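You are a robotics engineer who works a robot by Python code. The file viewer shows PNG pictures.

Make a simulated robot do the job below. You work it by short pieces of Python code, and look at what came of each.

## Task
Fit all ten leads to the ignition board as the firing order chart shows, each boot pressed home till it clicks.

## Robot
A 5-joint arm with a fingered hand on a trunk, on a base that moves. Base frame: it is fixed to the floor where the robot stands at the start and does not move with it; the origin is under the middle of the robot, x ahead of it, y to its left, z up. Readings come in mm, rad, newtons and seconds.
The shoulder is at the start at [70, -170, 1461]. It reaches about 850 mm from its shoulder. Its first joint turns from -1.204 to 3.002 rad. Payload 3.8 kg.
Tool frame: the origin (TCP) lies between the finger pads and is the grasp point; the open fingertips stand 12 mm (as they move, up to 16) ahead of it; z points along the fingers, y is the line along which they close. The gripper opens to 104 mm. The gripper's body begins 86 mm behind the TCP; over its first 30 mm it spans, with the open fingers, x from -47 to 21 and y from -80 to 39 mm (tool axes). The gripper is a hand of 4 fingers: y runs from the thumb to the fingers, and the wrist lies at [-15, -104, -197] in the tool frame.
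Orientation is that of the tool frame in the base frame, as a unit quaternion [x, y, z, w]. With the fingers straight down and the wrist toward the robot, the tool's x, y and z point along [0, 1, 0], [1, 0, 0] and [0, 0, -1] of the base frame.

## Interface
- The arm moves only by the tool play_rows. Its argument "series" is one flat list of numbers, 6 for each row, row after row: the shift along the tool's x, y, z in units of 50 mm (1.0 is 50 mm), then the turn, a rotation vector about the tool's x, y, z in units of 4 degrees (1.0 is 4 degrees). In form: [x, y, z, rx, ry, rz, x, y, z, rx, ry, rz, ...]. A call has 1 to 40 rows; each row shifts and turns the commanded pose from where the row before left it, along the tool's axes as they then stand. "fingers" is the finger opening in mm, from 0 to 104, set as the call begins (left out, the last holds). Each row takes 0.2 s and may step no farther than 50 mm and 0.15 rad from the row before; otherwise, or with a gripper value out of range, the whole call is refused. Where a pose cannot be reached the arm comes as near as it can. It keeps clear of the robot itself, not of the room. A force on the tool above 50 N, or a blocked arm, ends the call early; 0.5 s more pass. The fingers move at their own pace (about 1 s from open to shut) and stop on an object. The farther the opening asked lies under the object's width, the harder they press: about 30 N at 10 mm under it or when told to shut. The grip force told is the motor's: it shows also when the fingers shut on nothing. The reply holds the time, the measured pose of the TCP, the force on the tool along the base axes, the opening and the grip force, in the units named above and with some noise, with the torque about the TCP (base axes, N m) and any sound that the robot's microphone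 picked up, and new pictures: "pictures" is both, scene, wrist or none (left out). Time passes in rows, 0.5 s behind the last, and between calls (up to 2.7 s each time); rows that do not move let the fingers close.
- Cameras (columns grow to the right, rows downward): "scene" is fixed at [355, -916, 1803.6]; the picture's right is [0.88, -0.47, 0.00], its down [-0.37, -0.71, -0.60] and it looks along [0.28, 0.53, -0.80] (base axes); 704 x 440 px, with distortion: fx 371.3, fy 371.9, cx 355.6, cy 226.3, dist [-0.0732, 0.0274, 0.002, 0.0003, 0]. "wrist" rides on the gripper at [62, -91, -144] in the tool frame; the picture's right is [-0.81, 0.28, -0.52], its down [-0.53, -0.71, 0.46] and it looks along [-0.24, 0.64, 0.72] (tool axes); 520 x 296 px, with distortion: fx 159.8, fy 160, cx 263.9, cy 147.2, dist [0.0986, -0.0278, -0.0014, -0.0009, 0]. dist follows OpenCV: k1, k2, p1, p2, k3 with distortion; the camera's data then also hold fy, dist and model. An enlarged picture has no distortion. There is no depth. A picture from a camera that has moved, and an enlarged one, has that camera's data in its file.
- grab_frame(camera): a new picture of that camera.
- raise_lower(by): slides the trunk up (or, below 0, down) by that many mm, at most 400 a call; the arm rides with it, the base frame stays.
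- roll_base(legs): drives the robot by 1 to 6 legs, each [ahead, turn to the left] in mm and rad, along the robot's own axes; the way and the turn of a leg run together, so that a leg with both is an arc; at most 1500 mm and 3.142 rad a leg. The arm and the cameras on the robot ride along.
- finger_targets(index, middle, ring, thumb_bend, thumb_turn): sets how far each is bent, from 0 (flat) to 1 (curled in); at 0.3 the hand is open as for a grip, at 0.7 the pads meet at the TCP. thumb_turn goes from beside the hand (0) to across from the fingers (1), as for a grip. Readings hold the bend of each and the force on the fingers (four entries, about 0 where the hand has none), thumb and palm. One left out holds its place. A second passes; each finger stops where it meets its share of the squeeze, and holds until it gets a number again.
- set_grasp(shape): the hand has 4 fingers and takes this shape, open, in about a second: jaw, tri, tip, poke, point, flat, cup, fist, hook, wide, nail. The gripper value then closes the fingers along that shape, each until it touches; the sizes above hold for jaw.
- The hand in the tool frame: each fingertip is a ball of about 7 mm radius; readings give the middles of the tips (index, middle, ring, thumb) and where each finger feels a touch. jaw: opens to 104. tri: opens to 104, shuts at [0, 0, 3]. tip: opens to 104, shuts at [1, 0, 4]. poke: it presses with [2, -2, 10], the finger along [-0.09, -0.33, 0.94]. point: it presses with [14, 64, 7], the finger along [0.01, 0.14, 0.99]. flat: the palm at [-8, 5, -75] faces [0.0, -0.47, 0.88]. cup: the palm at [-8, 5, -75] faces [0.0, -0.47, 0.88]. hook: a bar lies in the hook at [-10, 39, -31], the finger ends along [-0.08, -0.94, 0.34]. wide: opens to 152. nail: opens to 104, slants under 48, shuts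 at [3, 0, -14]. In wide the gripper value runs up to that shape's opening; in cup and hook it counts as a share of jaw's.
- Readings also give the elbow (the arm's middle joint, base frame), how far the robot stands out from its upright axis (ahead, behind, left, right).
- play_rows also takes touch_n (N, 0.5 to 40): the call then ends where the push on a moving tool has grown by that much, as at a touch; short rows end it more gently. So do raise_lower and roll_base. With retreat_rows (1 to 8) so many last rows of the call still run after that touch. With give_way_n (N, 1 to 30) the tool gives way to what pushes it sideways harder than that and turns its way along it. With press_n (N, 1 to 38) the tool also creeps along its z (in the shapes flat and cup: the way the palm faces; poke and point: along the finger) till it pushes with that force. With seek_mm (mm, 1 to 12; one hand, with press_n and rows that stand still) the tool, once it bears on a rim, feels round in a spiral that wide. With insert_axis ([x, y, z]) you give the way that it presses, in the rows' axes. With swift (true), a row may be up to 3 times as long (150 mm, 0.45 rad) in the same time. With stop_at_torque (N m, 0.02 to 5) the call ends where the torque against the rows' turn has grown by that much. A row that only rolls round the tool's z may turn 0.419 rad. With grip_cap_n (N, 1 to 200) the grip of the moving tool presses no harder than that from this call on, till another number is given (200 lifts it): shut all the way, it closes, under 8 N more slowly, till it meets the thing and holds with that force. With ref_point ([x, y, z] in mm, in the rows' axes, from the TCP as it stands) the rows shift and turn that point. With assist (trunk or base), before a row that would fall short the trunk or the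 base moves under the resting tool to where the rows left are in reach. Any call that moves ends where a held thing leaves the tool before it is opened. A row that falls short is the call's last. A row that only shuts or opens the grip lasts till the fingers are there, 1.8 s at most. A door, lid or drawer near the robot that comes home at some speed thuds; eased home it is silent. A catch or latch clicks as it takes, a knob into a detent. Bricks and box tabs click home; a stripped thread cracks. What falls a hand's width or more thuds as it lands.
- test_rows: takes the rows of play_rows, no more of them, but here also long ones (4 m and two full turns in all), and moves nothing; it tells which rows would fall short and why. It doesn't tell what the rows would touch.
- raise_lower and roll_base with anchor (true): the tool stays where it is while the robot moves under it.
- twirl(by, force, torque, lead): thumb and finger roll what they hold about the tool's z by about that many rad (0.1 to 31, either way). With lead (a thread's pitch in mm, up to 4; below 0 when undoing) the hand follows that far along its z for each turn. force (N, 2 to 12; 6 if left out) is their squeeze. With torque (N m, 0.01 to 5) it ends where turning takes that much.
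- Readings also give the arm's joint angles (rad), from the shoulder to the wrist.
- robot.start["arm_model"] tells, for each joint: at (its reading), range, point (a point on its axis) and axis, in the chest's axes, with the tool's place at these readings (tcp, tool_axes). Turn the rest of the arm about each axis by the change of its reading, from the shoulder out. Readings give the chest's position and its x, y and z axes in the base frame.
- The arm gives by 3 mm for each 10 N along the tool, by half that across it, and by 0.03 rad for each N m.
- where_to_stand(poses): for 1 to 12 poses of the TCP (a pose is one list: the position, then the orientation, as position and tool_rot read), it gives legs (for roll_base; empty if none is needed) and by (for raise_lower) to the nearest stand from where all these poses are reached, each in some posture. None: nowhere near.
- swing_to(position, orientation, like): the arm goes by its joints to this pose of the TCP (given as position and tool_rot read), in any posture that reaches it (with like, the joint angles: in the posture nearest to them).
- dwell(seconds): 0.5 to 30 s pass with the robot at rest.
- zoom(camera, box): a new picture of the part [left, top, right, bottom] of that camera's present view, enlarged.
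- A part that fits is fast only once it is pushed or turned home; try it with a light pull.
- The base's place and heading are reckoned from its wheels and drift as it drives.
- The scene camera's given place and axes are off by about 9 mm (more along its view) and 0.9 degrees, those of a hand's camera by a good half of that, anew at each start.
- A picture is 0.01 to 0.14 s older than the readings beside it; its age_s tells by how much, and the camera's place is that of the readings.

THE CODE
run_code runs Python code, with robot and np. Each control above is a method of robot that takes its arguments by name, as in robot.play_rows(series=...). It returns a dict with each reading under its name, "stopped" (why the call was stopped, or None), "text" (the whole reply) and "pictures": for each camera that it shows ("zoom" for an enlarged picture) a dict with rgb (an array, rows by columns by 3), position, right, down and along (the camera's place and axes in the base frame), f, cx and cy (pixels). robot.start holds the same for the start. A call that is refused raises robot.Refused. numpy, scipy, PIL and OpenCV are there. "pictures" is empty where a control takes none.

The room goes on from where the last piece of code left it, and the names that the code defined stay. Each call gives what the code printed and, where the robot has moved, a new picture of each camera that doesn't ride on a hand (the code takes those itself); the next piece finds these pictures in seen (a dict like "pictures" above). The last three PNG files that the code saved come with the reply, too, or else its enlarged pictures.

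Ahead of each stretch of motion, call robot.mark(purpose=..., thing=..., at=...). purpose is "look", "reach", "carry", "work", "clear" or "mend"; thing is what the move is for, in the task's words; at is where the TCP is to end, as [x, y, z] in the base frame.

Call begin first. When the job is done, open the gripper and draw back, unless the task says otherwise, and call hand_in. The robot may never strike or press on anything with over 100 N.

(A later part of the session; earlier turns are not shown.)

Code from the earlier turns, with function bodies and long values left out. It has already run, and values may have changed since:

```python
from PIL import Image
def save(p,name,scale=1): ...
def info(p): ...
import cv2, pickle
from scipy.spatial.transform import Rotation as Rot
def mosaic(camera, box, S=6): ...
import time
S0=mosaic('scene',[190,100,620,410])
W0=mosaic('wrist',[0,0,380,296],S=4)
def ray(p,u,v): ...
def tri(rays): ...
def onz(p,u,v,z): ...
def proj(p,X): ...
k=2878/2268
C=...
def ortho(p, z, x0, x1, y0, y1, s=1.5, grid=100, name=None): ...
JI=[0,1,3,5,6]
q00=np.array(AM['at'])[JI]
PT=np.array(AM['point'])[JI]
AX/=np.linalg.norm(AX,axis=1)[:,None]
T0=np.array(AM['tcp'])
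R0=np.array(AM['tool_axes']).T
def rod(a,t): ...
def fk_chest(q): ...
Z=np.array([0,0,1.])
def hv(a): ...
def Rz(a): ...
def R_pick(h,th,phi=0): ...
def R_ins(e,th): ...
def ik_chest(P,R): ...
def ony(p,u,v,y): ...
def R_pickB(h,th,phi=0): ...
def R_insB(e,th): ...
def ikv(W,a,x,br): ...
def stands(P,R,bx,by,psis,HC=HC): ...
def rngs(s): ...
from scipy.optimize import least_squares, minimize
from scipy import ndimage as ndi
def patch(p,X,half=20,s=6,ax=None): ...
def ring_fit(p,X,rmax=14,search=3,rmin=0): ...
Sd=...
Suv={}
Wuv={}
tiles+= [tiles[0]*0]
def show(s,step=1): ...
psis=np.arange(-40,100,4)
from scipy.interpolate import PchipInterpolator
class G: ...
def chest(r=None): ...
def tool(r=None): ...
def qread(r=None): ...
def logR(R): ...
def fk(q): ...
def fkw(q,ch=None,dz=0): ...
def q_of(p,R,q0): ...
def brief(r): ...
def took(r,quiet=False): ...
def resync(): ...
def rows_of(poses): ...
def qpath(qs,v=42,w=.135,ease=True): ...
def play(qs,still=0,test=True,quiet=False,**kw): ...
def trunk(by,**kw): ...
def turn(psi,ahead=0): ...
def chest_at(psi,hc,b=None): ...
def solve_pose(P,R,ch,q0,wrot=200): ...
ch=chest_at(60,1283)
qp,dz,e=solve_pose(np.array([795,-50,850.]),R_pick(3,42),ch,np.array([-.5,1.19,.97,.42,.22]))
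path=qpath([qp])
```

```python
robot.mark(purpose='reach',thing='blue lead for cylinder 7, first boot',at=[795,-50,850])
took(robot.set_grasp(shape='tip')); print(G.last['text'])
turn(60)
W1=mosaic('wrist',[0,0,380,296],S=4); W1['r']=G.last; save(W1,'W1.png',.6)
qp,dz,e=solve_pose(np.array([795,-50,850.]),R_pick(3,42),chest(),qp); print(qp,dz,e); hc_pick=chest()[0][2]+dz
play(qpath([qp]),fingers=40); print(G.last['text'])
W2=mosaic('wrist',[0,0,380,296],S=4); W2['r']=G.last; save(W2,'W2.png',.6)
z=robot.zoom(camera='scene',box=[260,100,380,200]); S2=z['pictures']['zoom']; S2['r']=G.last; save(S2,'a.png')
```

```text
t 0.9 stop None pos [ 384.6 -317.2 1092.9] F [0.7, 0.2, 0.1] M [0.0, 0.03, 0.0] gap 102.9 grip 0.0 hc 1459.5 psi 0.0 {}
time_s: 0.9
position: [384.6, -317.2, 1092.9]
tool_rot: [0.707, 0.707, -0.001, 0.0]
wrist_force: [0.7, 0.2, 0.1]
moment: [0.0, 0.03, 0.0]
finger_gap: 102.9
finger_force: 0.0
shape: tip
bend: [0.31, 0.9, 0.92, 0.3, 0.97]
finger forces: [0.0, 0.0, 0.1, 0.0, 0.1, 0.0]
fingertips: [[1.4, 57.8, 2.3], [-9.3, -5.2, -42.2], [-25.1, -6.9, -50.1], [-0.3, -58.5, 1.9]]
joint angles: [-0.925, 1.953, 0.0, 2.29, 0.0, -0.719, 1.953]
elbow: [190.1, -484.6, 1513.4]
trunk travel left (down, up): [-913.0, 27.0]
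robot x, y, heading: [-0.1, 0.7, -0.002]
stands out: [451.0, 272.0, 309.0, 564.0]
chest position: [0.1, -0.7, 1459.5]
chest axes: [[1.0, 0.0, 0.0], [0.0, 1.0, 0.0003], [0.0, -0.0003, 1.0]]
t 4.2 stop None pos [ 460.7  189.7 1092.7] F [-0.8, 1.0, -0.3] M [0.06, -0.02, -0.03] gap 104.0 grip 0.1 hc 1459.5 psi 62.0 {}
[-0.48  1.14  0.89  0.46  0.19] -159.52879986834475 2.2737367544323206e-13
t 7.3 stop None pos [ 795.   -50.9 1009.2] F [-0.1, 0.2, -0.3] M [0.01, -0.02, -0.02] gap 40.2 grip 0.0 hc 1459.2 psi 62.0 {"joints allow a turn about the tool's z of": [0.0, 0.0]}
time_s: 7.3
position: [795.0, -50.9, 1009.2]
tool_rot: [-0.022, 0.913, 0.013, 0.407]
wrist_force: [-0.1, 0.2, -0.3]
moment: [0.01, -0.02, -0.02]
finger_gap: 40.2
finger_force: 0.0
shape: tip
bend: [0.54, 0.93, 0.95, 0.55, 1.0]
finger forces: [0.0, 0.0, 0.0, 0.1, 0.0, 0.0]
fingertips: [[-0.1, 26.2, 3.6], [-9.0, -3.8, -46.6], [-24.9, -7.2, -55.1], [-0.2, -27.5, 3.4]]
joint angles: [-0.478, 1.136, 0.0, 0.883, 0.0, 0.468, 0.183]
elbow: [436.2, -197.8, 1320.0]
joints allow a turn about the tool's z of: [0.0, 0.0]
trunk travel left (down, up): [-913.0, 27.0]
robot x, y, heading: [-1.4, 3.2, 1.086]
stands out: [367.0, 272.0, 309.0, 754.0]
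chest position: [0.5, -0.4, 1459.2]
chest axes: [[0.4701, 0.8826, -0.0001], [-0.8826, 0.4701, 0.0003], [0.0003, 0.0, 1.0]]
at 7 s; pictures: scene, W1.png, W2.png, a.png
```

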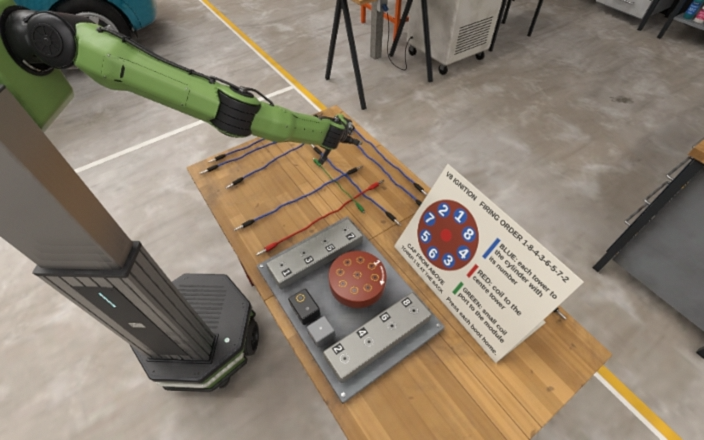

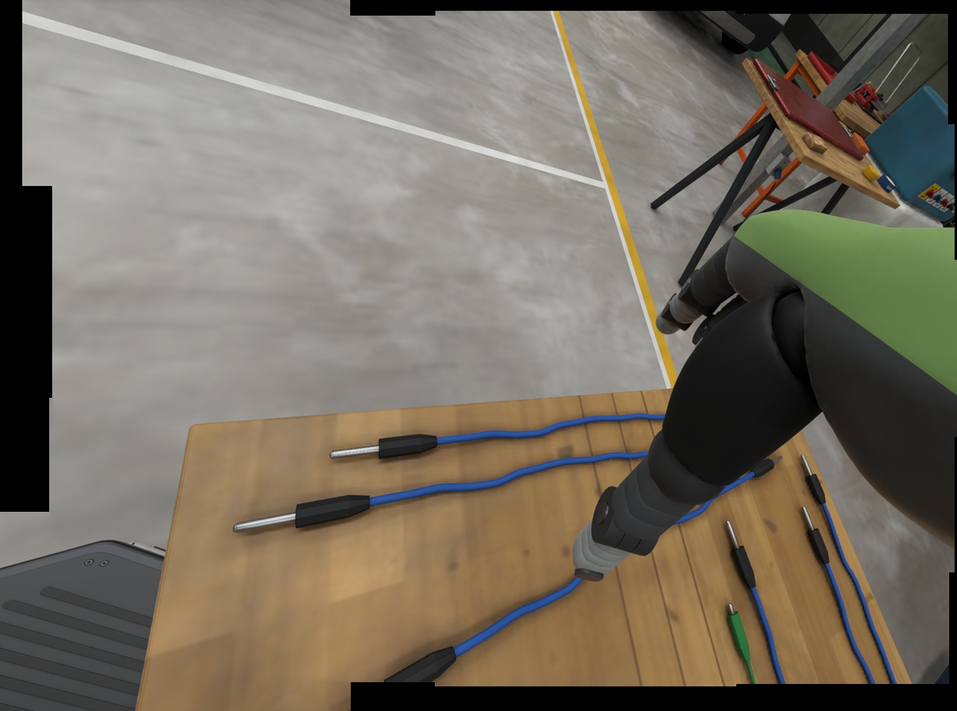

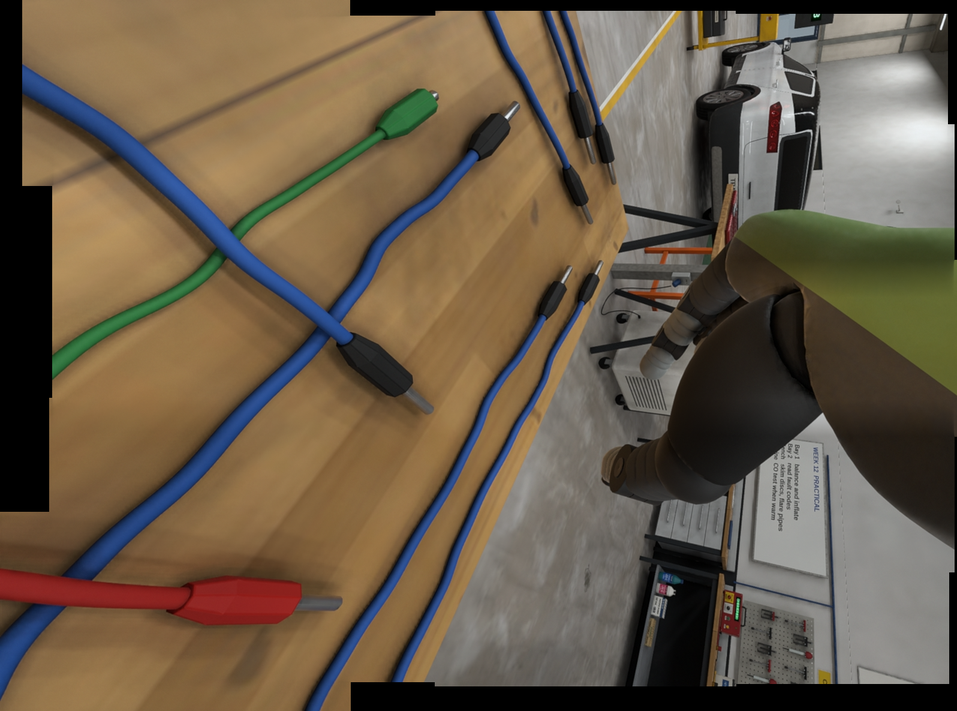

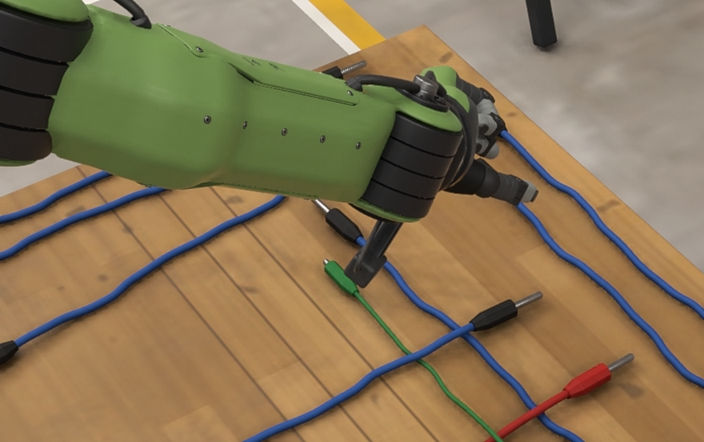

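```python
def orth(p):
    M=np.stack([p['right'],p['down'],p['along']],1); U,_,V=np.linalg.svd(M); return U@V
def cview(p,cc,od=(0,0,0)):
    """apply camera correction cc (camera frame: mm, mrad) and odometry correction od (mm, mm, mrad about origin)"""
    M=orth(p) if 'M0' not in p else p['M0']; o=np.array(p['position'],float) if 'o0' not in p else p['o0']
    o2=o+M@cc[:3]; M2=M@Rot.from_rotvec(np.array(cc[3:])/1000).as_matrix()
    B=Rz(od[2]/1000); o2=B@o2+[od[0],od[1],0]; M2=B@M2
    q=dict(p); q.update(position=o2,right=M2[:,0],down=M2[:,1],along=M2[:,2],M0=M,o0=o); return q
W0['r']=robot.start
for w in (W0,W1,W2):
    p,R=tool(w['r']); print(R.T@(w['position']-p),(R.T@orth(w)).T.round(4).tolist())
tipsS={'B1N':(180,372),'B2N':(142,426),'B5L':(675,290),'gL':(688,358),'B6L':(835,236),'B7L':(837,178),'B3F':(783,197),'B2F':(709,186),'B1F':(731,144),'B4F':(922,396),'redF':(1022,464),'redN':(419,814),'B4N':(310,696),'gR':(929,616),'B5R':(1101,674)}
tips0={'redN':(697,795),'redF':(940,267),'B4N':(340,743),'B4F':(830,208),'gL':(564,161),'gR':(978,401),'B5L':(474,70),'B5R':(1095,417),'B6L':(625,35)}
tips1={'B1N':(332,455),'B2N':(235,527),'B5L':(728,522),'gL':(731,604),'B6L':(804,508),'B7L':(802,456),'B3F':(781,458)}
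tips2={'B4F':(431,411),'redF':(341,603),'gL':(436,95),'B5L':(517,104),'B6L':(570,266),'B7L':(601,262),'B3F':(589,222),'B2F':(592,162),'B1F':(613,182)}
names=list(tipsS)
BK={'c1':(-1.5,1),'c3':(-.5,1),'c5':(.5,1),'c7':(1.5,1),'c2':(-1.5,-1),'c4':(-.5,-1),'c6':(.5,-1),'c8':(1.5,-1)}
def bank(n,b): return np.array([b[0],b[1],b[2]])+Rz(b[3]/1000)@np.array([BK[n][0]*b[4],BK[n][1]*b[5],0])
def unpack(x): return x[:6],x[6:12],x[12:15],x[15:21],x[21],x[22:].reshape(-1,2)
def res(x):
    cs,cw,od,b,zt,T=unpack(x); s=cview(S0,cs);w0=cview(W0,cw);w1=cview(W1,cw,od);w2=cview(W2,cw,od); r=[]
    r+=list(cs/[5,5,8,9,9,9])+list(cw/[3,3,4,5,5,5])+list(od/[3,3,10])
    for n in BK:
        r+=list((proj(s,bank(n,b))-Suv[n])/.3)
        if n in Wuv: r+=list((proj(w0,bank(n,b))-Wuv[n])/.3)
    for n,t in zip(names,T):
        X=np.r_[t,zt+(6 if n[0]=='g' else 8)]
        r+=list((proj(s,X)-np.array(tipsS[n])*k)/2.5)
        for D,w,sc in ((tips0,w0,1),(tips1,w1,.6),(tips2,w2,.6)):
            if n in D: r+=list((proj(w,X)-np.array(D[n])/sc)/3)
    return np.array(r)
x0=np.r_[np.zeros(15),546,-491,910,123,71.3,157.5,842,np.concatenate([onz(S0,*(np.array(tipsS[n])*k),850)[:2] for n in names])]
s=least_squares(res,x0,loss='soft_l1'); cs,cw,od,bb,zt,T=unpack(s.x); sd=np.sqrt(np.diag(np.linalg.inv(s.jac.T@s.jac)))
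print(cs,cw,od,bb,zt,s.cost); print(sd[:22]); print(s.fun.round(1)); print(dict(zip(names,T.round(1).tolist())))
```

```text
[  62.3   -92.5  -144.36] [[-0.8116, 0.2744, -0.5157], [-0.5316, -0.713, 0.4572], [-0.2422, 0.6453, 0.7245]]
[  63.97  -90.81 -145.05] [[-0.8103, 0.2763, -0.5167], [-0.5331, -0.7138, 0.4543], [-0.2433, 0.6436, 0.7257]]
[  61.19  -90.56 -145.2 ] [[-0.8105, 0.2753, -0.517], [-0.5327, -0.7136, 0.455], [-0.2437, 0.6442, 0.725]]
[-2.39  4.72  8.83 10.32 -4.85 -1.16] [ 1.5   5.13  5.96  2.41 11.55  8.36] [  0.97   0.97 -13.64] [ 541.34 -487.02  923.1   127.7    69.95  154.96] 862.5813201030006 10.832261336348115
[4.18 1.77 4.2  1.26 2.4  2.93 2.23 1.9  3.5  2.15 2.08 2.46 2.72 3.01 3.4  3.43 1.48 3.84 3.35 0.38 0.82 3.91]
[-0.5  0.9  1.1  1.1 -0.5 -0.1  0.5  1.7  1.5  0.5  2.3  1.7  0.3  0.3 -1.4 -0.2  0.3 -0.3 -0.1  0.2 -0.   0.1  0.6  0.2 -0.5  0.1  0.2  0.1 -0.3  0.2 -0.2
  0.3  0.   0.2 -0.1 -0.1 -0.   0.  -0.  -0.1  0.2 -0.2 -0.2 -0.4  0.1  0.4  0.1 -0.3 -0.2 -0.4 -0.1  0.2  0.2 -0.1  0.3  0.   0.  -0.2 -0.2  0.   0.2 -0.
  0.4 -0.2 -0.1 -0.6 -0.   0.   0.3 -0.4  0.3  0.2 -0.2 -0.2 -0.2  0.1  0.5 -0.1  0.1  0.5  0.   0.2 -0.1 -0.   0.  -0.1  0.3  0.7 -0.   0.2  0.3  0.6 -0.3
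 -0.2  0.2  0.4  0.2  0.1 -0.3  0.6  0.1 -0.2 -0.3 -0.  -0.9  0.5 -0.5 -0.3 -0.   0.2  0.1 -0.2  0.1 -0.3  0.4  0.  -0.5  0.1  0.1 -0.1 -0.   0.1 -0.  -0.2
  0.2]
{'B1N': [335.5, 227.4], 'B2N': [295.0, 183.2], 'B5L': [707.9, 138.5], 'gL': [686.0, 62.5], 'B6L': [850.3, 139.3], 'B7L': [886.6, 207.3], 'B3F': [835.3, 205.5], 'B2F': [786.6, 247.2], 'B1F': [826.6, 292.0], 'B4F': [825.7, -59.2], 'redF': [857.0, -154.9], 'redN': [369.0, -244.4], 'B4N': [334.1, -122.4], 'gR': [728.5, -250.1], 'B5R': [805.1, -348.2]}
at 7 s; pictures: none, as the robot has not moved
```

```python
def crop(im,c,h,s=1):
    u,v=int(c[0]),int(c[1]); pad=cv2.copyMakeBorder(im,h*3,h*3,h*3,h*3,cv2.BORDER_CONSTANT); o=pad[v+2*h:v+4*h,u+2*h:u+4*h]
    return cv2.resize(o,None,fx=s,fy=s,interpolation=cv2.INTER_CUBIC)
def circ(im,v,X,r,col):
    d=X-v['position']; d/=np.linalg.norm(d); a=np.cross(d,Z);a/=np.linalg.norm(a);b=np.cross(d,a); t=np.linspace(0,2*np.pi,40)
    q=proj(v,X+r*(np.outer(np.cos(t),a)+np.outer(np.sin(t),b))); cv2.polylines(im,[(q*16).astype(np.int32)],True,col,1,cv2.LINE_AA,4)
tl=[]
for w in (W0,W1,W2):
    p,R=tool(w['r']); im=np.clip(w['rgb']*1.5,0,255).astype(np.uint8); row=[]
    for i in (0,3):
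        X=p+R@np.array(w['r']['fingertips'][i]); circ(im,w,X,7,(255,0,0)); circ(im,cview(w,cw),X,7,(0,255,0)); row.append(crop(im,proj(w,X),70,2.5))
    tl.append(np.vstack(row))
row=[]
for sv,r,o in ((S0,robot.start,np.zeros(3)),(S2,S2['r'],od)):
    p,R=tool(r); im=np.clip(sv['rgb']*1.3,0,255).astype(np.uint8)
    for i in range(4):
        X=p+R@np.array(r['fingertips'][i]); X=Rz(o[2]/1000)@X+[o[0],o[1],0]; circ(im,sv,X,7,(255,0,0)); circ(im,cview(sv,cs),X,7,(0,255,0))
    row.append(crop(im,proj(sv,X),70,2.5))
tl.append(np.vstack(row))
Image.fromarray(np.hstack(tl)).save('a.png')
```

```text
at 7 s; pictures: a.png
```

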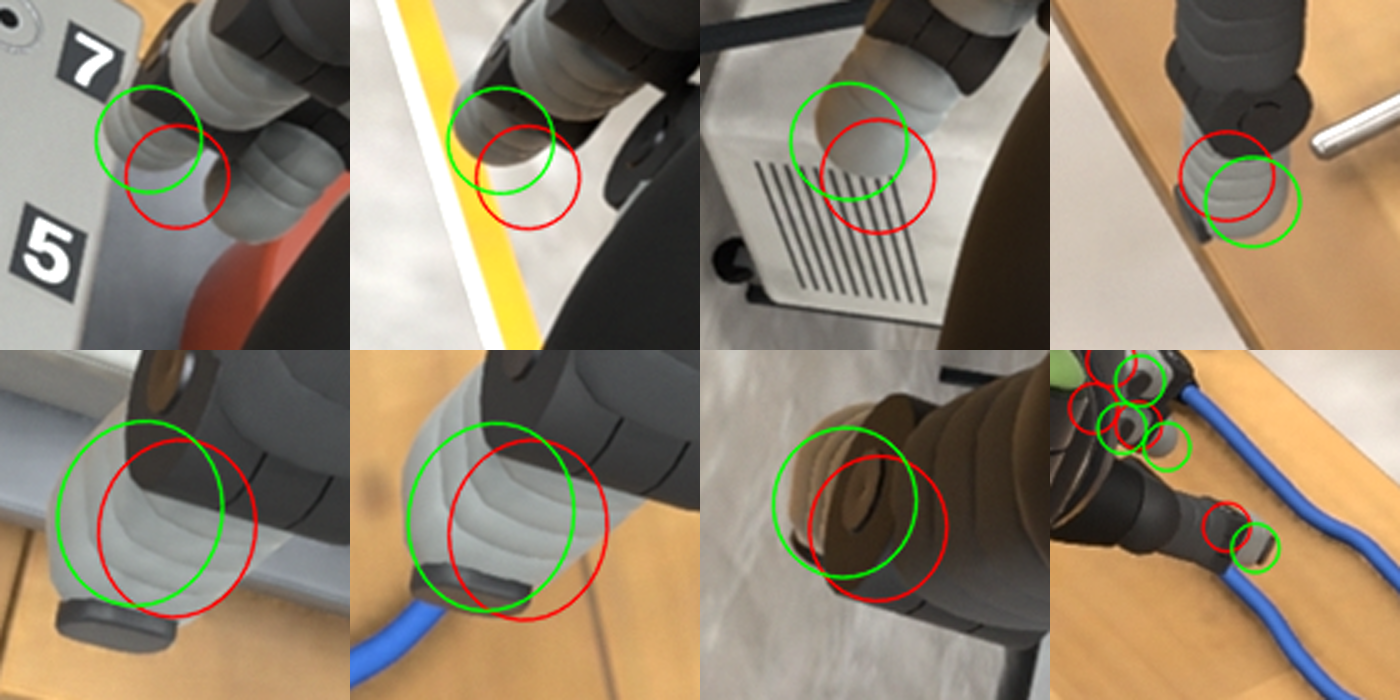

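```python
from scipy.spatial import ConvexHull
DIM={'k':np.array([8.,30,14,4.6,30,3.]),'g':np.array([6.,28,13,3.2,8,2.])}   # half flats, prism, cone, cone end radius, pin length, pin radius
A8=(np.arange(8)+.5)*np.pi/4; A16=np.arange(16)*np.pi/8
def ringv(x,r,a): return np.stack([np.full(len(a),x),r*np.cos(a),r*np.sin(a)],1)
def plug_verts(d):
    r=d[0]/np.cos(np.pi/8)
    boot=np.vstack([ringv(0,r,A8),ringv(-d[1],r,A8),ringv(-d[1]-d[2],d[3],A8)])
    pin=np.vstack([ringv(0,d[5],A16),ringv(d[4]-.6*d[5],d[5],A16),ringv(d[4]-.18*d[5],.8*d[5],A16),ringv(d[4],.4*d[5],A16)])
    return np.vstack([boot,pin])
def plug_R(h,pitch=0,roll=0):
    return Rz(np.radians(h))@rod(np.array([0,1.,0]),np.radians(pitch))@rod(np.array([1.,0,0]),np.radians(roll))   # x along the pin; pitch>0: pin down
def feat(v,col):
    key='_f'+col
    c=v.setdefault('cache',{})
    if key not in c:
        I=cv2.GaussianBlur(v['rgb'].astype(np.float32),(0,0),.6)
        c[key]={'k':lambda:np.sqrt(I.max(2)+5)*16,'r':lambda:255*I[...,1]/(I[...,0]+I[...,1]+10)*2,'g':lambda:255*I[...,0]/(I[...,0]+I[...,1]+10)*2,'p':lambda:255*(I[...,0]-I[...,2])/(I[...,0]+I[...,2]+20)*1.5}[col]()
    return c[key]
def edges(v,V,col,srch=3.,step=1.,pin=True,mask=None,thr=6):
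    """V world vertices; returns rows (i,j,u,v) of measured outline points"""
    q=proj(v,V); ppm=v['f']/((V.mean(0)-v['position'])@v['along']); out=[]
    hb=ConvexHull(q[:24]).vertices; hp=ConvexHull(q[24:]).vertices+24
    for part,hull,other in (('b',hb,hp),('p',hp,hb)):
        if part=='p' and not pin: continue
        F=feat(v,col if part=='b' else 'p'); poly=q[other].astype(np.float32)
        for i,j in zip(hull,np.roll(hull,-1)):
            if part=='b' and i>=16 and j>=16: continue
            e=q[j]-q[i]; L=np.linalg.norm(e)
            if L<.7*ppm*step: continue
            n=np.array([e[1],-e[0]])/L; m=max(1,int(L/ppm/step))
            for t in (np.arange(m)+.5)/m:
                c=q[i]+t*e
                if cv2.pointPolygonTest(poly,(float(c[0]),float(c[1])),True)>-.8*ppm: continue
                if mask is not None and mask(c): continue
                ss=np.arange(-srch*ppm,srch*ppm+.01,.25); pts=c+ss[:,None]*n
                if pts.min()<2 or pts[:,0].max()>F.shape[1]-3 or pts[:,1].max()>F.shape[0]-3: continue
                g=np.gradient(ndi.gaussian_filter1d(ndi.map_coordinates(F,[pts[:,1],pts[:,0]],order=1),2),.25); b=np.argmax(g*(1-.3*(ss/ss[-1])**2))
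                if g[b]>thr and 0<b<len(ss)-1: out.append([i,j,*pts[b],ppm])
    return np.array(out).reshape(-1,5)
def eres(v,V,E):
    if not len(E): return np.zeros(0)
    q=proj(v,V); a=q[E[:,0].astype(int)]; e=q[E[:,1].astype(int)]-a
    return ((E[:,2]-a[:,0])*e[:,1]-(E[:,3]-a[:,1])*e[:,0])/np.linalg.norm(e,axis=1)
def draw(v,V,E=None,h=None,size=260,gain=1.4):
    q=proj(v,V); c=(q.max(0)+q.min(0))/2; h=h or max((q.max(0)-q.min(0)).max()*.7,25); s=size/(2*h)
    M=np.array([[s,0,size/2-s*c[0]],[0,s,size/2-s*c[1]]]); im=cv2.warpAffine(v['rgb'],M,(size,size),flags=cv2.INTER_CUBIC); im=np.clip(255*(im/255.)**(1/gain),0,255).astype(np.uint8)
    T=lambda x:(x@M[:,:2].T+M[:,2])
    for a in (q[:24],q[24:]): cv2.polylines(im,[(T(a[ConvexHull(a).vertices])*16).astype(np.int32)],True,(0,255,255),1,cv2.LINE_AA,4)
    if E is not None:
        for x in T(E[:,2:4]): cv2.circle(im,(int(round(x[0])),int(round(x[1]))),1,(255,255,0),-1)
    return im
def sheet(tl,name,n=5):
    tl=list(tl); n=min(n,len(tl)); tl+=[tl[0]*0]*(-len(tl)%n); Image.fromarray(np.vstack([np.hstack(tl[i:i+n]) for i in range(0,len(tl),n)])).save(name)
HH={'B1N':183,'B2N':183,'B5L':97,'gL':95,'B6L':95,'B7L':95,'B3F':13,'B2F':8,'B1F':8,'B4F':3,'redF':8,'redN':187,'B4N':183,'gR':-85,'B5R':-80}
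colof=lambda n:'g' if n[0]=='g' else 'r' if n[0]=='r' else 'k'
dimof=lambda n:DIM['g' if n[0]=='g' else 'k']
PP={n:np.r_[np.r_[t,zt+dimof(n)[0]]-hv(HH[n])*dimof(n)[4],HH[n],0,0] for n,t in zip(names,T)}
def pverts(x,d): return plug_verts(d)@plug_R(*x[3:6]).T+x[:3]
for w in (S0,W0,W1,W2,S2): w['cache']={}
VW=[cview(S0,cs),cview(W0,cw),cview(W1,cw,od),cview(W2,cw,od)]
OBS=[(0,n) for n in names if n not in('B2N',)]+[(i+1,n) for i,D in enumerate((tips0,tips1,tips2)) for n in D]
sheet([draw(VW[i],pverts(PP[n],dimof(n)),edges(VW[i],pverts(PP[n],dimof(n)),colof(n)),size=170) for i,n in OBS],'a.png',8)
```

```text
at 7 s; pictures: a.png
```

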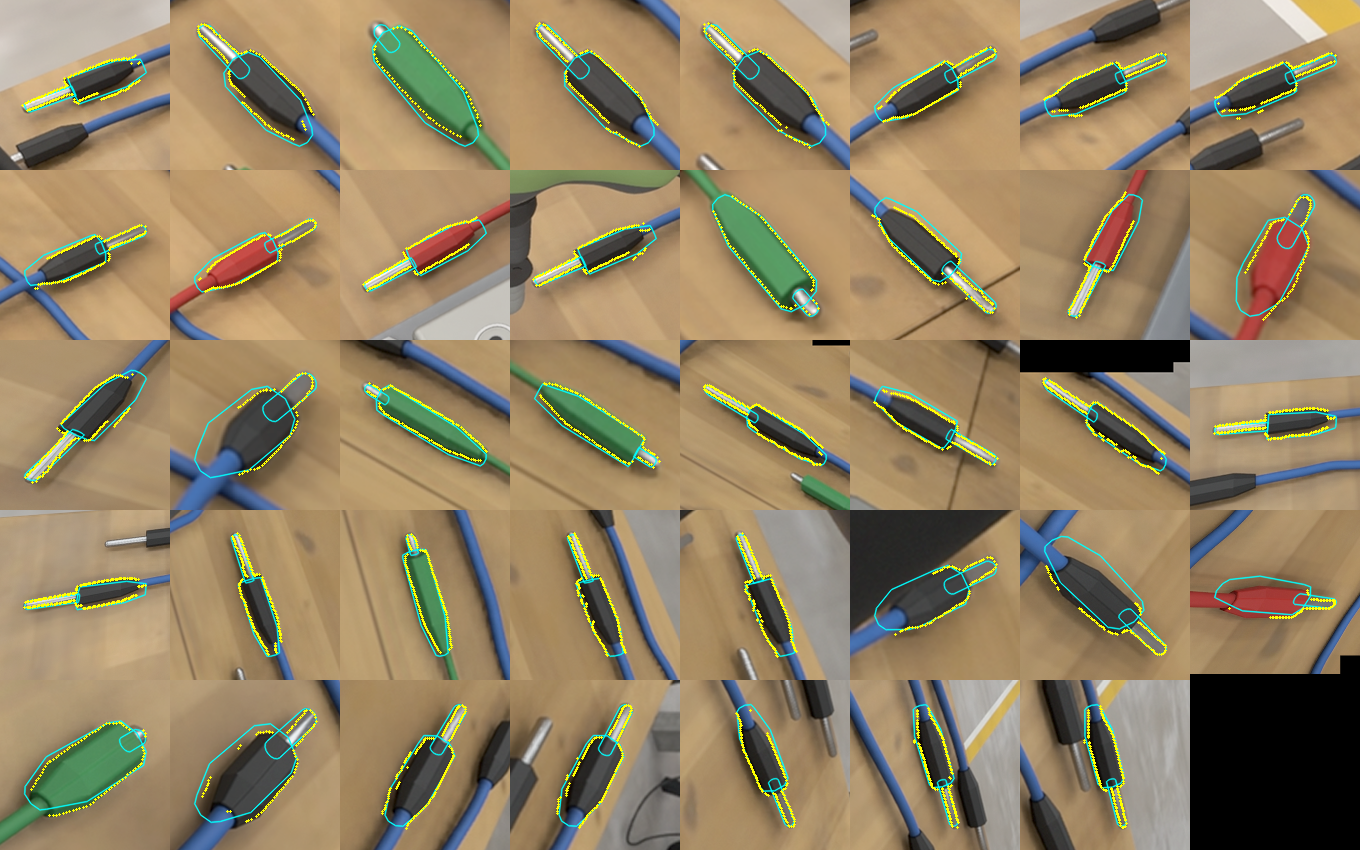

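```python
def unpack(x): return x[:6],x[6:12],x[12:15],x[15:21],x[21],{'k':x[22:28],'g':x[28:34]},dict(zip(names,x[34:].reshape(-1,6)))
def views(cs,cw,od): return [cview(S0,cs),cview(W0,cw),cview(W1,cw,od),cview(W2,cw,od)]
def res(x,EE):
    cs,cw,od,b,zt,D,P=unpack(x); V=views(cs,cw,od); r=[cs/[5,5,8,9,9,9],cw/[3,3,4,6,6,6],od/[3,3,15],[(b[4]-70)/.3,(b[5]-155)/.5]]
    for n in BK:
        r.append((proj(V[0],bank(n,b))-Suv[n])/.3)
        if n in Wuv: r.append((proj(V[1],bank(n,b))-Wuv[n])/.3)
    X={}
    for n in names:
        d=D['g' if n[0]=='g' else 'k']; X[n]=pverts(P[n],d); r.append([(P[n][2]-zt-d[0])/.4,P[n][4]/2,P[n][5]/6])
    for (i,n),E in zip(OBS,EE): r.append(eres(V[i],X[n],E)/1.5)
    return np.concatenate(r)
x=np.r_[cs,cw,od,bb,zt,DIM['k'],DIM['g'],np.concatenate([PP[n] for n in names])]; x[23]=27;x[24]=13
t0=time.time()
for srch in (3.5,2.5,1.5,1.2):
    cs,cw,od,bb,zt,D,P=unpack(x); VW=views(cs,cw,od)
    EE=[edges(VW[i],pverts(P[n],D['g' if n[0]=='g' else 'k']),colof(n),srch=srch) for i,n in OBS]
    s=least_squares(res,x,args=(EE,),loss='cauchy',f_scale=.7 if srch<3 else 2,max_nfev=8,x_scale='jac'); x=s.x
    print(time.time()-t0,s.cost,x[:34])
cs,cw,od,bb,zt,D,P=unpack(x); VW=views(cs,cw,od)
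for n in names: print(n,P[n])
sheet([draw(VW[i],pverts(P[n],D['g' if n[0]=='g' else 'k']),None,size=200) for i,n in OBS[14:]],'a.png',7)
```

```text
1.4530234336853027 1584.6029613426874 [  -2.38    4.79    9.17   10.24   -4.83   -1.13    1.51    5.2     6.34    2.15   11.55    8.17    0.62    0.97  -12.96  541.4  -487.12  922.93  127.98
   69.92  154.92  863.04    7.72   27.13   12.67    4.53   29.69    2.43    5.7    29.13   13.81    3.44    9.32    1.91]
2.4608030319213867 731.0507489313078 [  -2.36    4.81    9.22   10.22   -4.81   -1.21    1.5     5.19    6.33    2.13   11.53    8.12    0.49    0.97  -12.95  541.38 -487.12  922.93  127.91
   69.93  154.92  863.13    7.63   27.08   12.68    4.53   29.71    2.4     5.67   28.1    12.02    3.08    9.44    1.93]
3.8031957149505615 295.38094909066666 [  -2.34    4.82    9.11   10.22   -4.81   -1.06    1.52    5.2     6.34    2.07   11.58    8.08    0.44    0.95  -12.97  541.36 -487.15  922.94  127.71
   69.94  154.91  863.53    7.38   27.38   12.63    4.52   29.52    2.4     5.73   27.89   12.04    3.09    9.48    1.84]
4.8337438106536865 205.91659332171545 [  -2.33    4.84    8.97   10.24   -4.82   -0.97    1.52    5.17    6.26    2.09   11.58    8.11    0.47    0.98  -12.91  541.34 -487.16  922.96  127.62
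   69.94  154.94  863.57    7.3    27.86   12.51    4.48   29.43    2.37    5.72   27.75   12.32    3.16    9.6     1.84]
B1N [363.47 230.52 870.88 183.96   1.58   1.34]
B2N [ 329.1   184.5   880.27  177.55   26.06 -403.4 ]
B5L [713.35 109.6  870.8  101.32  -1.69 -10.14]
gL [686.29  53.59 869.33  97.84  -0.31   6.65]
B6L [853.65 110.98 870.72  97.03  -0.78  -0.5 ]
B7L [889.62 179.53 870.67  96.71  -0.38  -1.89]
B3F [808.37 199.87 870.37  16.36  -0.81   1.4 ]
B2F [758.48 243.97 871.25   8.72  -0.11   7.33]
B1F [798.51 289.2  870.99   8.99   0.1   10.04]
B4F [797.29 -62.03 870.84   7.92   1.31  -0.87]
redF [ 828.08 -160.42  870.84   11.14    1.51   -1.62]
redN [ 397.1  -240.11  871.21  189.73   -1.17   -2.82]
B4N [ 362.17 -120.05  871.    187.05   -0.71   12.4 ]
gR [ 727.42 -242.2   869.34  -84.35    1.92    1.48]
B5R [ 798.75 -320.53  870.34  -78.69   -1.3    -1.43]
at 7 s; pictures: a.png
```

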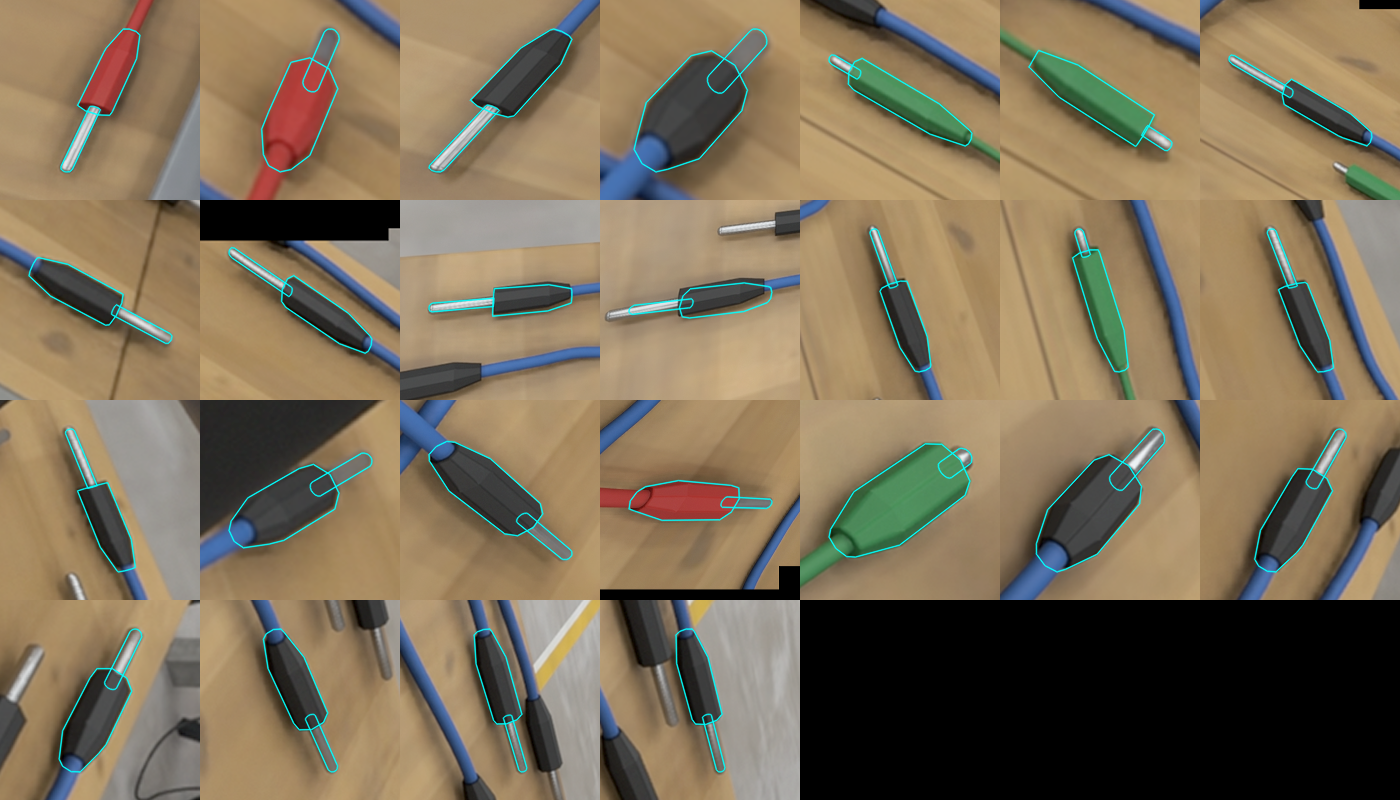

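```python
DIM={'k':np.array([7.2,28,12.2,4.5,29.7,2.45]),'g':np.array([5.6,28,12.2,3.15,9.8,1.9])}
ZT=zt; CW=cw.copy(); CS=cs.copy(); G.od=od.copy(); BB=bb.copy(); PW={n:P[n].copy() for n in names}
MS=[(tool(w['r'])[1].T@(w['position']-tool(w['r'])[0]),tool(w['r'])[1].T@orth(w)) for w in (W0,W1,W2)]
MP=np.mean([m[0] for m in MS],0); MR=Rot.from_matrix([m[1] for m in MS]).mean().as_matrix()
def toolcam(v):
    M=v.get('M0',None); o=v.get('o0',None)
    if M is None: M=orth(v); o=np.array(v['position'],float)
    R=M@MR.T; return o-R@MP,R
def w2o(X): return Rz(-G.od[2]/1000)@(np.asarray(X,float)-[G.od[0],G.od[1],0])
def o2w(X): return Rz(G.od[2]/1000)@np.asarray(X,float)+[G.od[0],G.od[1],0]
def w2oP(x): return np.r_[w2o(x[:3]),x[3]-np.degrees(G.od[2]/1000),x[4:]]
def o2wP(x): return np.r_[o2w(x[:3]),x[3]+np.degrees(G.od[2]/1000),x[4:]]
def pix(camera,v,X):
    X=np.asarray(X,float)-v['position']; z=X@v['along']; x=X@v['right']/z; y=X@v['down']/z; r2=x*x+y*y
    k1,k2,f,cx,cy=(.0986,-.0278,159.9,263.9,147.2) if camera=='wrist' else (-.0732,.0274,371.6,355.6,226.3)
    s=1+k1*r2+k2*r2*r2; return np.array([cx+f*x*s,cy+f*y*s])
def wnow():
    p,R=tool(); M=R@MR; return cview(dict(position=p+R@MP,right=M[:,0],down=M[:,1],along=M[:,2],f=159.8,cx=263.9,cy=147.2),CW)
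def wzoom(X,S=5,uv=None):
    """wrist zoom about an odometry point; corrected view in the odometry frame"""
    u,v=pix('wrist',wnow(),X) if uv is None else uv; w,h=520/S/2,296/S/2; u=np.clip(u,w,520-w); v=np.clip(v,h,296-h)
    p=robot.zoom(camera='wrist',box=[float(u-w),float(v-h),float(u+w),float(v+h)])['pictures']['zoom']; p=cview(p,CW); p['r']=G.last; p['cache']={}; return p
SC=cview(S0,CS)
def szoom(Xw,S=6):
    u,v=pix('scene',SC,Xw); w,h=704/S/2,440/S/2; u=np.clip(u,w,704-w); v=np.clip(v,h,440-h)
    p=robot.zoom(camera='scene',box=[float(u-w),float(v-h),float(u+w),float(v+h)])['pictures']['zoom']; p=cview(p,CS); p['cache']={}; return p
def fit_lying(vs,x0,col,z0=None,sz=.4,sp=2,srchs=(5,3.5,2,1.2),pin=True,masks=None):
    d=DIM['g' if col=='g' else 'k']; x=np.array(x0,float); z0=ZT+d[0] if z0 is None else z0
    for srch in srchs:
        V=pverts(x,d); EE=[edges(v,V,col,srch=srch,pin=pin,mask=masks[i] if masks else None) for i,v in enumerate(vs)]
        def f(y):
            V=pverts(y,d); return np.concatenate([eres(v,V,E)/1.5 for v,E in zip(vs,EE)])
        def g(y):
            r=f(y); fs=srch/2; r=np.sign(r)*fs*np.sqrt(np.log1p((r/fs)**2)); return np.r_[r,(y[2]-z0)/sz,y[4]/sp,y[5]/10]
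        x=least_squares(g,x).x
    r=f(x)*1.5; return x,EE,(len(r),float(np.median(abs(r))))
GP=np.array([0,0,4.])
def cmdw():
    c,A=chest(); return c+A@G.cmd[0],A@G.cmd[1]
def to_model(P,R,v):
    """target given in the camera's terms -> target for the commanded pose"""
    pc,Rc=toolcam(v); pm,Rm=cmdw(); return P-(pc-pm),Rm@Rc.T@R
def grasp_pose(x,th,back=20,up=1.2):
    A=plug_R(x[3],x[4],0); R=R_pick(x[3],th); return x[:3]-back*A[:,0]+up*Z-R@GP,R
x0=w2oP(PW['B4F']); v=wzoom(x0[:3]); xp,EE,st=fit_lying([v],x0,'k'); print(x0,xp,st)
P_,R_=grasp_pose(xp,42); q,dz,e=solve_pose(*to_model(P_,R_,v),chest(),G.q); print(P_,q-G.q,dz,e, toolcam(v)[0],cmdw()[0])
play(qpath([q]))
trunk(dz+30)
v=wzoom(xp[:3],4); xp2,EE,st=fit_lying([v],xp,'k'); print(xp2,st, toolcam(v)[0],cmdw()[0]); print('want',grasp_pose(xp2,42)[0])
sheet([draw(v,pverts(xp2,DIM['k']),EE[0],size=500,h=200)],'a.png')
```

```text
[797.57 -52.71 870.84   8.66   1.31  -0.87] [797.34 -52.83 871.     8.76   1.16  -1.53] (136, 0.41722591424802796)
[774.64 -56.33 875.28] [-0.03 -0.02 -0.02  0.12 -0.07] -124.88149349017894 3.552713678800501e-14 [ 795.63  -50.17 1010.5 ] [ 794.86  -50.15 1009.25]
t 8.0 stop None pos [ 775.9  -55.7 1001. ] F [0.2, 0.3, -0.5] M [0.01, 0.04, -0.01] gap 40.2 grip 0.0 hc 1458.8 psi 62.0 {"joints allow a turn about the tool's z of": [0.0, 0.0]}
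t 9.7 stop None pos [775.1 -55.6 906.4] F [0.4, -0.1, 0.6] M [-0.01, 0.01, 0.02] gap 40.2 grip 0.1 hc 1366.9 psi 62.0 {}
[795.78 -53.58 870.66   9.13   1.79   6.13] (97, 0.2990905499637777) [775.46 -55.33 906.4 ] [773.24 -55.78 906.91]
want [773.11 -57.23 875.16]
at 10 s; pictures: scene, a.png
```

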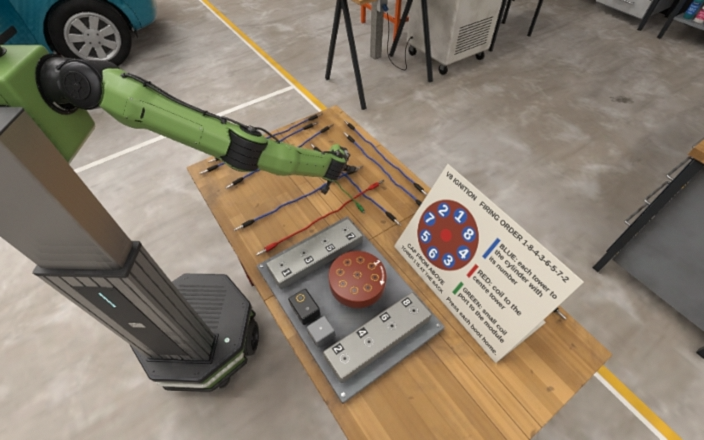

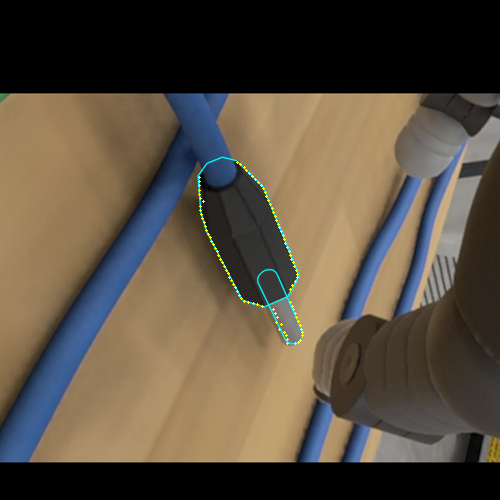

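```python
for r in G.log[-4:]:
    q=qread(r); pm,Rm=fkw(q,chest(r)); p,R=tool(r)
    print(r['joint angles'],r['trunk travel left (down, up)'],r['chest position'],r['robot x, y, heading'],'meas-fk',p-pm,logR(R@Rm.T)*1000, r['chest axes'])
print(G.q.round(3).tolist())
t=robot.test_rows(series=[0,0,0,0,0,0]); print(t['text']); p,R=tool(); print([ (p+R@np.array(f)).round(1) for f in G.last['fingertips']])
print(logR(cmdw()[1]@R.T)*1000, logR(toolcam(v)[1]@R.T)*1000)
```

```text
[-0.923, 1.951, 0.0, 2.292, 0.0, -0.721, 1.951] [-913.0, 27.0] [0.6, -1.1, 1459.5] [-1.4, 3.2, 1.086] meas-fk [ 0.33 -0.44 -0.  ] [-0.22  0.16 -0.49] [[0.4694, 0.883, 0.0003], [-0.883, 0.4694, 0.0005], [0.0003, -0.0005, 1.0]]
[-0.478, 1.136, 0.0, 0.883, 0.0, 0.468, 0.183] [-913.0, 27.0] [0.5, -0.4, 1459.2] [-1.4, 3.2, 1.086] meas-fk [ 0.6  -0.95  1.02] [ 0.18 -0.28 -0.67] [[0.4701, 0.8826, -0.0001], [-0.8826, 0.4701, 0.0003], [0.0003, 0.0, 1.0]]
[-0.518, 1.131, 0.0, 0.862, 0.0, 0.583, 0.122] [-913.0, 27.0] [-0.2, -0.2, 1458.8] [-1.4, 3.2, 1.086] meas-fk [ 0.71 -0.45 -0.4 ] [ 0.9   1.93 -0.35] [[0.4701, 0.8826, 0.0006], [-0.8826, 0.4701, 0.0004], [0.0001, -0.0007, 1.0]]
[-0.513, 1.122, 0.0, 0.862, 0.0, 0.578, 0.115] [-818.0, 122.0] [-0.3, 0.1, 1366.9] [-1.4, 3.2, 1.086] meas-fk [ 1.35 -0.51 -0.14] [-0.84 -1.27  1.64] [[0.4701, 0.8826, 0.0001], [-0.8826, 0.4701, 0.0], [-0.0001, -0.0001, 1.0]]
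[-0.519, 1.126, 0.865, 0.579, 0.12]
every row is in reach
fingertips at the last pose, as now bent (base frame): [[774.0, -28.0, 904.0], [747.0, -63.0, 945.0], [752.0, -65.0, 962.0], [781.0, -82.0, 905.0]]
[array([773.8, -29.3, 903.9]), array([747.3, -63.6, 944.2]), array([752. , -66.2, 961.7]), array([781.9, -82.4, 904.4])]
[-1.83  4.81  0.3 ] [ 1.13  0.15 -0.23]
at 10 s; pictures: scene
```

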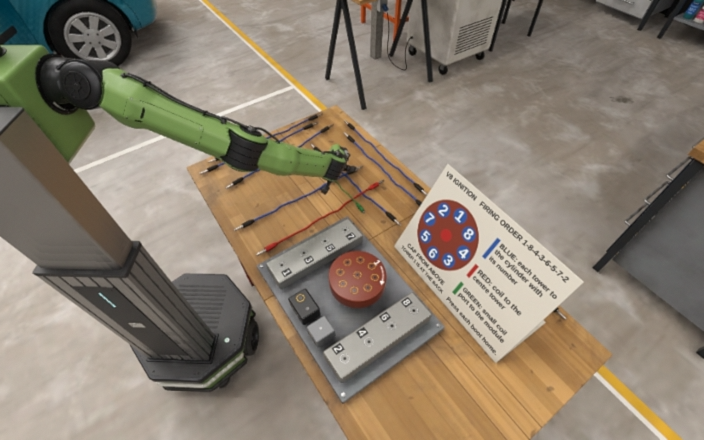

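```python
def resync():
    c,A=chest(); p,R=tool(); G.q,_=q_of(A.T@(p-c),A.T@R,qread()); G.cmd=fk(G.q)
def took(r,quiet=False):
    G.last=r; G.log.append({a:b for a,b in r.items() if a!='pictures'}); resync()
    if not quiet: brief(r)
    return r
def brief(r):
    p,R=tool(r)
    print('t',r.get('time_s'),'stop',r['stopped'],'pos',p,'F',r['wrist_force'],'M',r['moment'],'gap',r['finger_gap'],'grip',r['finger_force'],'hc',r['chest position'][2],'psi %.1f'%np.degrees(np.arctan2(r['chest axes'][0][1],r['chest axes'][0][0])),{a:b for a,b in r.items() if a not in robot.start and not a.startswith('joints allow')} or '')
def play(qs,still=0,test=True,quiet=False,**kw):
    poses=[fk(q) for q in qs]; rows=rows_of(poses)+[0.]*(6*still)
    assert len(rows)<=240,len(rows)
    if test and len(qs)>2:
        t=robot.test_rows(series=rows)
        if 'would fall short' in t: raise Exception(t['text'])
    return took(robot.play_rows(series=rows,**kw),quiet)
def line(P,R,n=None,free=None,v=20,q0=None,ease=True):
    """straight TCP path to (P,R); rotation about the axis `free` gives way; optional ref point"""
    ch=chest(); p0,Ra=fkw(G.q if q0 is None else q0,ch); w=logR(R@Ra.T); n=n or max(1,int(np.ceil(np.linalg.norm(P-p0)/v)))
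    q=G.q if q0 is None else q0; out=[]
    for t in np.arange(1,n+1)/n:
        q=solve5(p0+(P-p0)*t,Rot.from_rotvec(w*t).as_matrix()@Ra,free,q,ch)[0]; out.append(q)
    return out
def solve5(P,R,free,q0,ch=None,ref=np.zeros(3),wf=0.):
    """pose of the point ref (tool frame) as under (P,R), the turn about `free` left open"""
    ch=ch or chest(); X=P+R@ref
    def f(x):
        a,B=fkw(x[:5],ch); return np.r_[a+B@ref-X,200*logR(B@(rod(free,x[5])@R).T),wf*x[5]]
    s=least_squares(f,np.r_[q0,0.]); return s.x[:5],np.degrees(s.x[5]),np.abs(s.fun[:6]).max()
resync()
P_,R_=grasp_pose(xp2,42); q,dz,e=solve_pose(*to_model(P_,R_,v),chest(),G.q); print(q-G.q,dz,e)
play(qpath([q]))
trunk(dz,touch_n=4)
VA=wzoom(P_,5); print(toolcam(VA)[0],P_); print(G.last['finger forces'])
sheet([draw(VA,pverts(xp2,DIM['k']),None,size=500,h=200)],'a.png')
```

```text
[-0.   -0.   -0.01  0.02 -0.  ] -29.76166374650268 2.2737367544323206e-13
t 10.9 stop None pos [772.4 -56.6 905.1] F [-0.5, -0.6, -0.2] M [0.02, -0.01, 0.01] gap 40.2 grip 0.1 hc 1366.9 psi 62.0 
t 13.3 stop None pos [772.6 -55.5 876.2] F [-0.9, 0.2, 0.1] M [0.04, -0.02, -0.01] gap 40.2 grip 0.1 hc 1336.3 psi 62.0 
[772.79 -55.7  874.89] [773.11 -57.23 875.16]
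[0.1, 0.1, 0.1, 0.1, 0.1, 0.0]
at 13 s; pictures: scene, a.png
```

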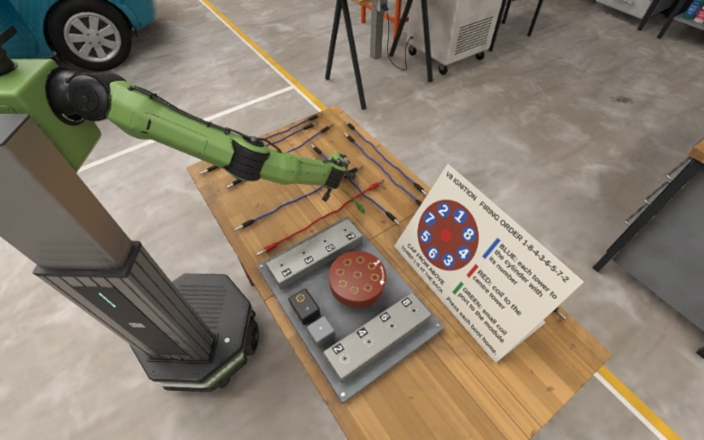

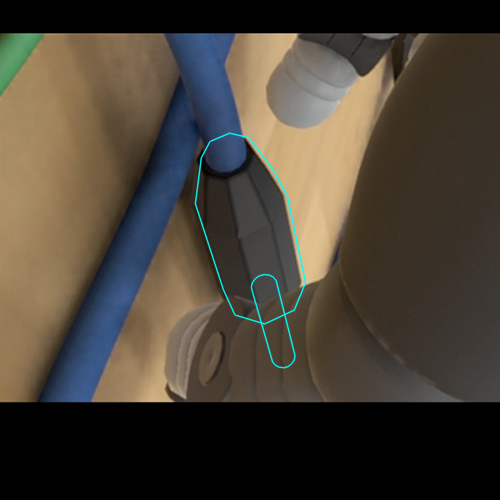

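```python
p,R=cmdw()
play(line(p+[0,-1,-2.5],R,n=3,free=R[:,1]),touch_n=2,still=2)
print(G.last['finger forces'],G.last['fingertips'])
VA=wzoom(P_,5); print(toolcam(VA)[0])
p,R=tool(); print([ (p+R@np.array(f)).round(1) for f in G.last['fingertips']])
```

```text
t 14.5 stop None pos [772.7 -56.3 873.2] F [-0.1, 0.8, -0.2] M [0.0, -0.03, 0.05] gap 40.2 grip 0.1 hc 1336.2 psi 62.0 {'mean force': [-0.06, 0.19, 0.02]}
[0.0, 0.1, 0.1, 0.0, 0.1, 0.0] [[-0.1, 26.2, 3.6], [-9.0, -3.8, -46.6], [-24.9, -7.2, -55.1], [-0.2, -27.5, 3.4]]
[771.59 -56.37 873.77]
[array([771.3, -30. , 870.7]), array([744.8, -64.3, 911. ]), array([749.5, -66.9, 928.5]), array([779.6, -83.1, 871.3])]
at 15 s; pictures: scene, 154_zoom.png
```

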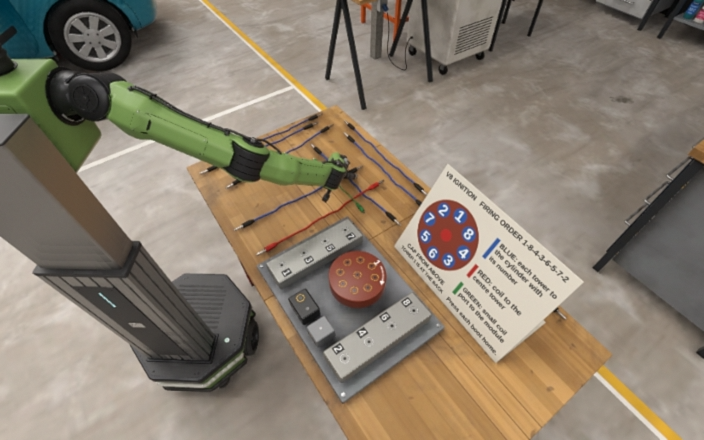

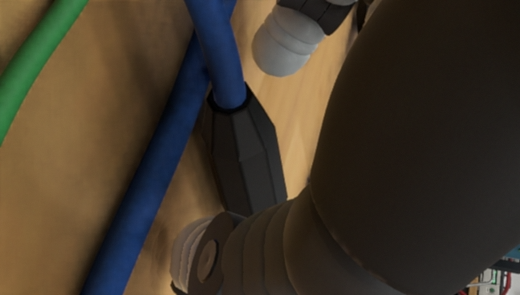

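```python
sv=szoom(PW['B4F'][:3]-[15,0,0]); im=sv['rgb'].copy(); p,R=tool()
for i in range(4): circ(im,sv,o2w(p+R@np.array(G.last['fingertips'][i])),7,(0,255,0))
c=proj(sv,PW['B4F'][:3]-[20,0,0]); a=crop(sv['rgb'],c,80,3.5); b=crop(im,c,80,3.5)
Image.fromarray(np.hstack([a,b])).save('a.png')
```

```text
at 15 s; pictures: a.png
```

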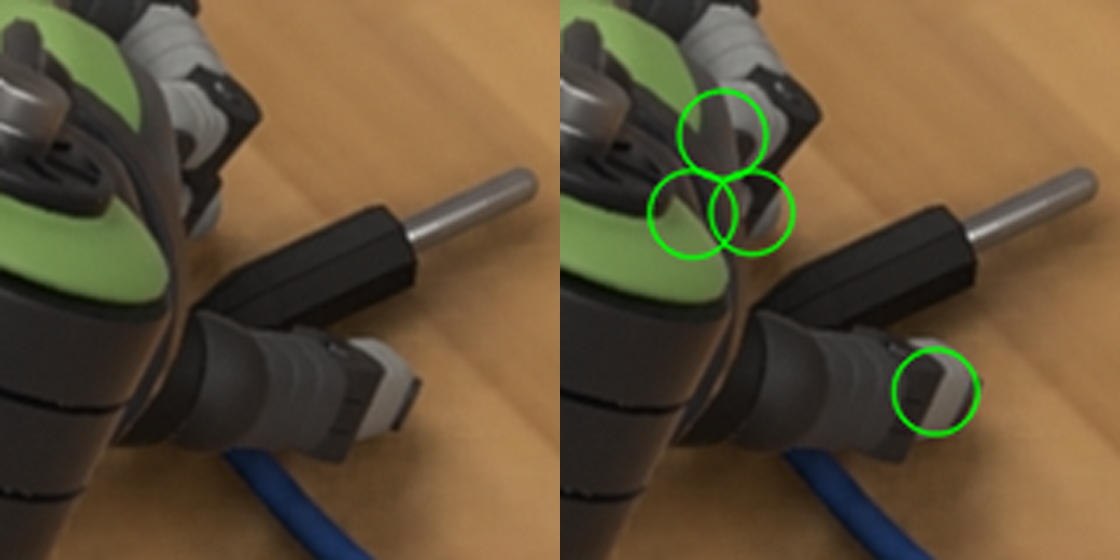

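```python
p,R=cmdw()
play(line(p+[0,0,-2.2],R,n=3,free=R[:,1]),touch_n=1.5,still=2)
print(G.last['finger forces'],G.last['fingertips'])
VA=wzoom(P_,5); print(toolcam(VA)[0])
p,R=tool(); print([ (p+R@np.array(f)).round(1) for f in G.last['fingertips']]); save(VA,'a.png')
```

```text
t 16.0 stop None pos [772.5 -55.3 871.7] F [0.3, 0.3, -0.8] M [-0.03, -0.01, 0.02] gap 40.1 grip 0.1 hc 1336.3 psi 62.0 {'mean force': [-0.1, 0.18, 0.06]}
[0.0, 0.0, 0.1, 0.0, 0.3, 0.0] [[-0.1, 26.2, 3.6], [-9.0, -3.8, -46.6], [-24.9, -7.2, -55.1], [-0.2, -27.5, 3.4]]
[773.17 -56.29 871.09]
[array([771.2, -29. , 869.3]), array([744.2, -63.5, 909.1]), array([748.7, -66.2, 926.7]), array([779.5, -82. , 869.7])]
at 16 s; pictures: scene, a.png
```

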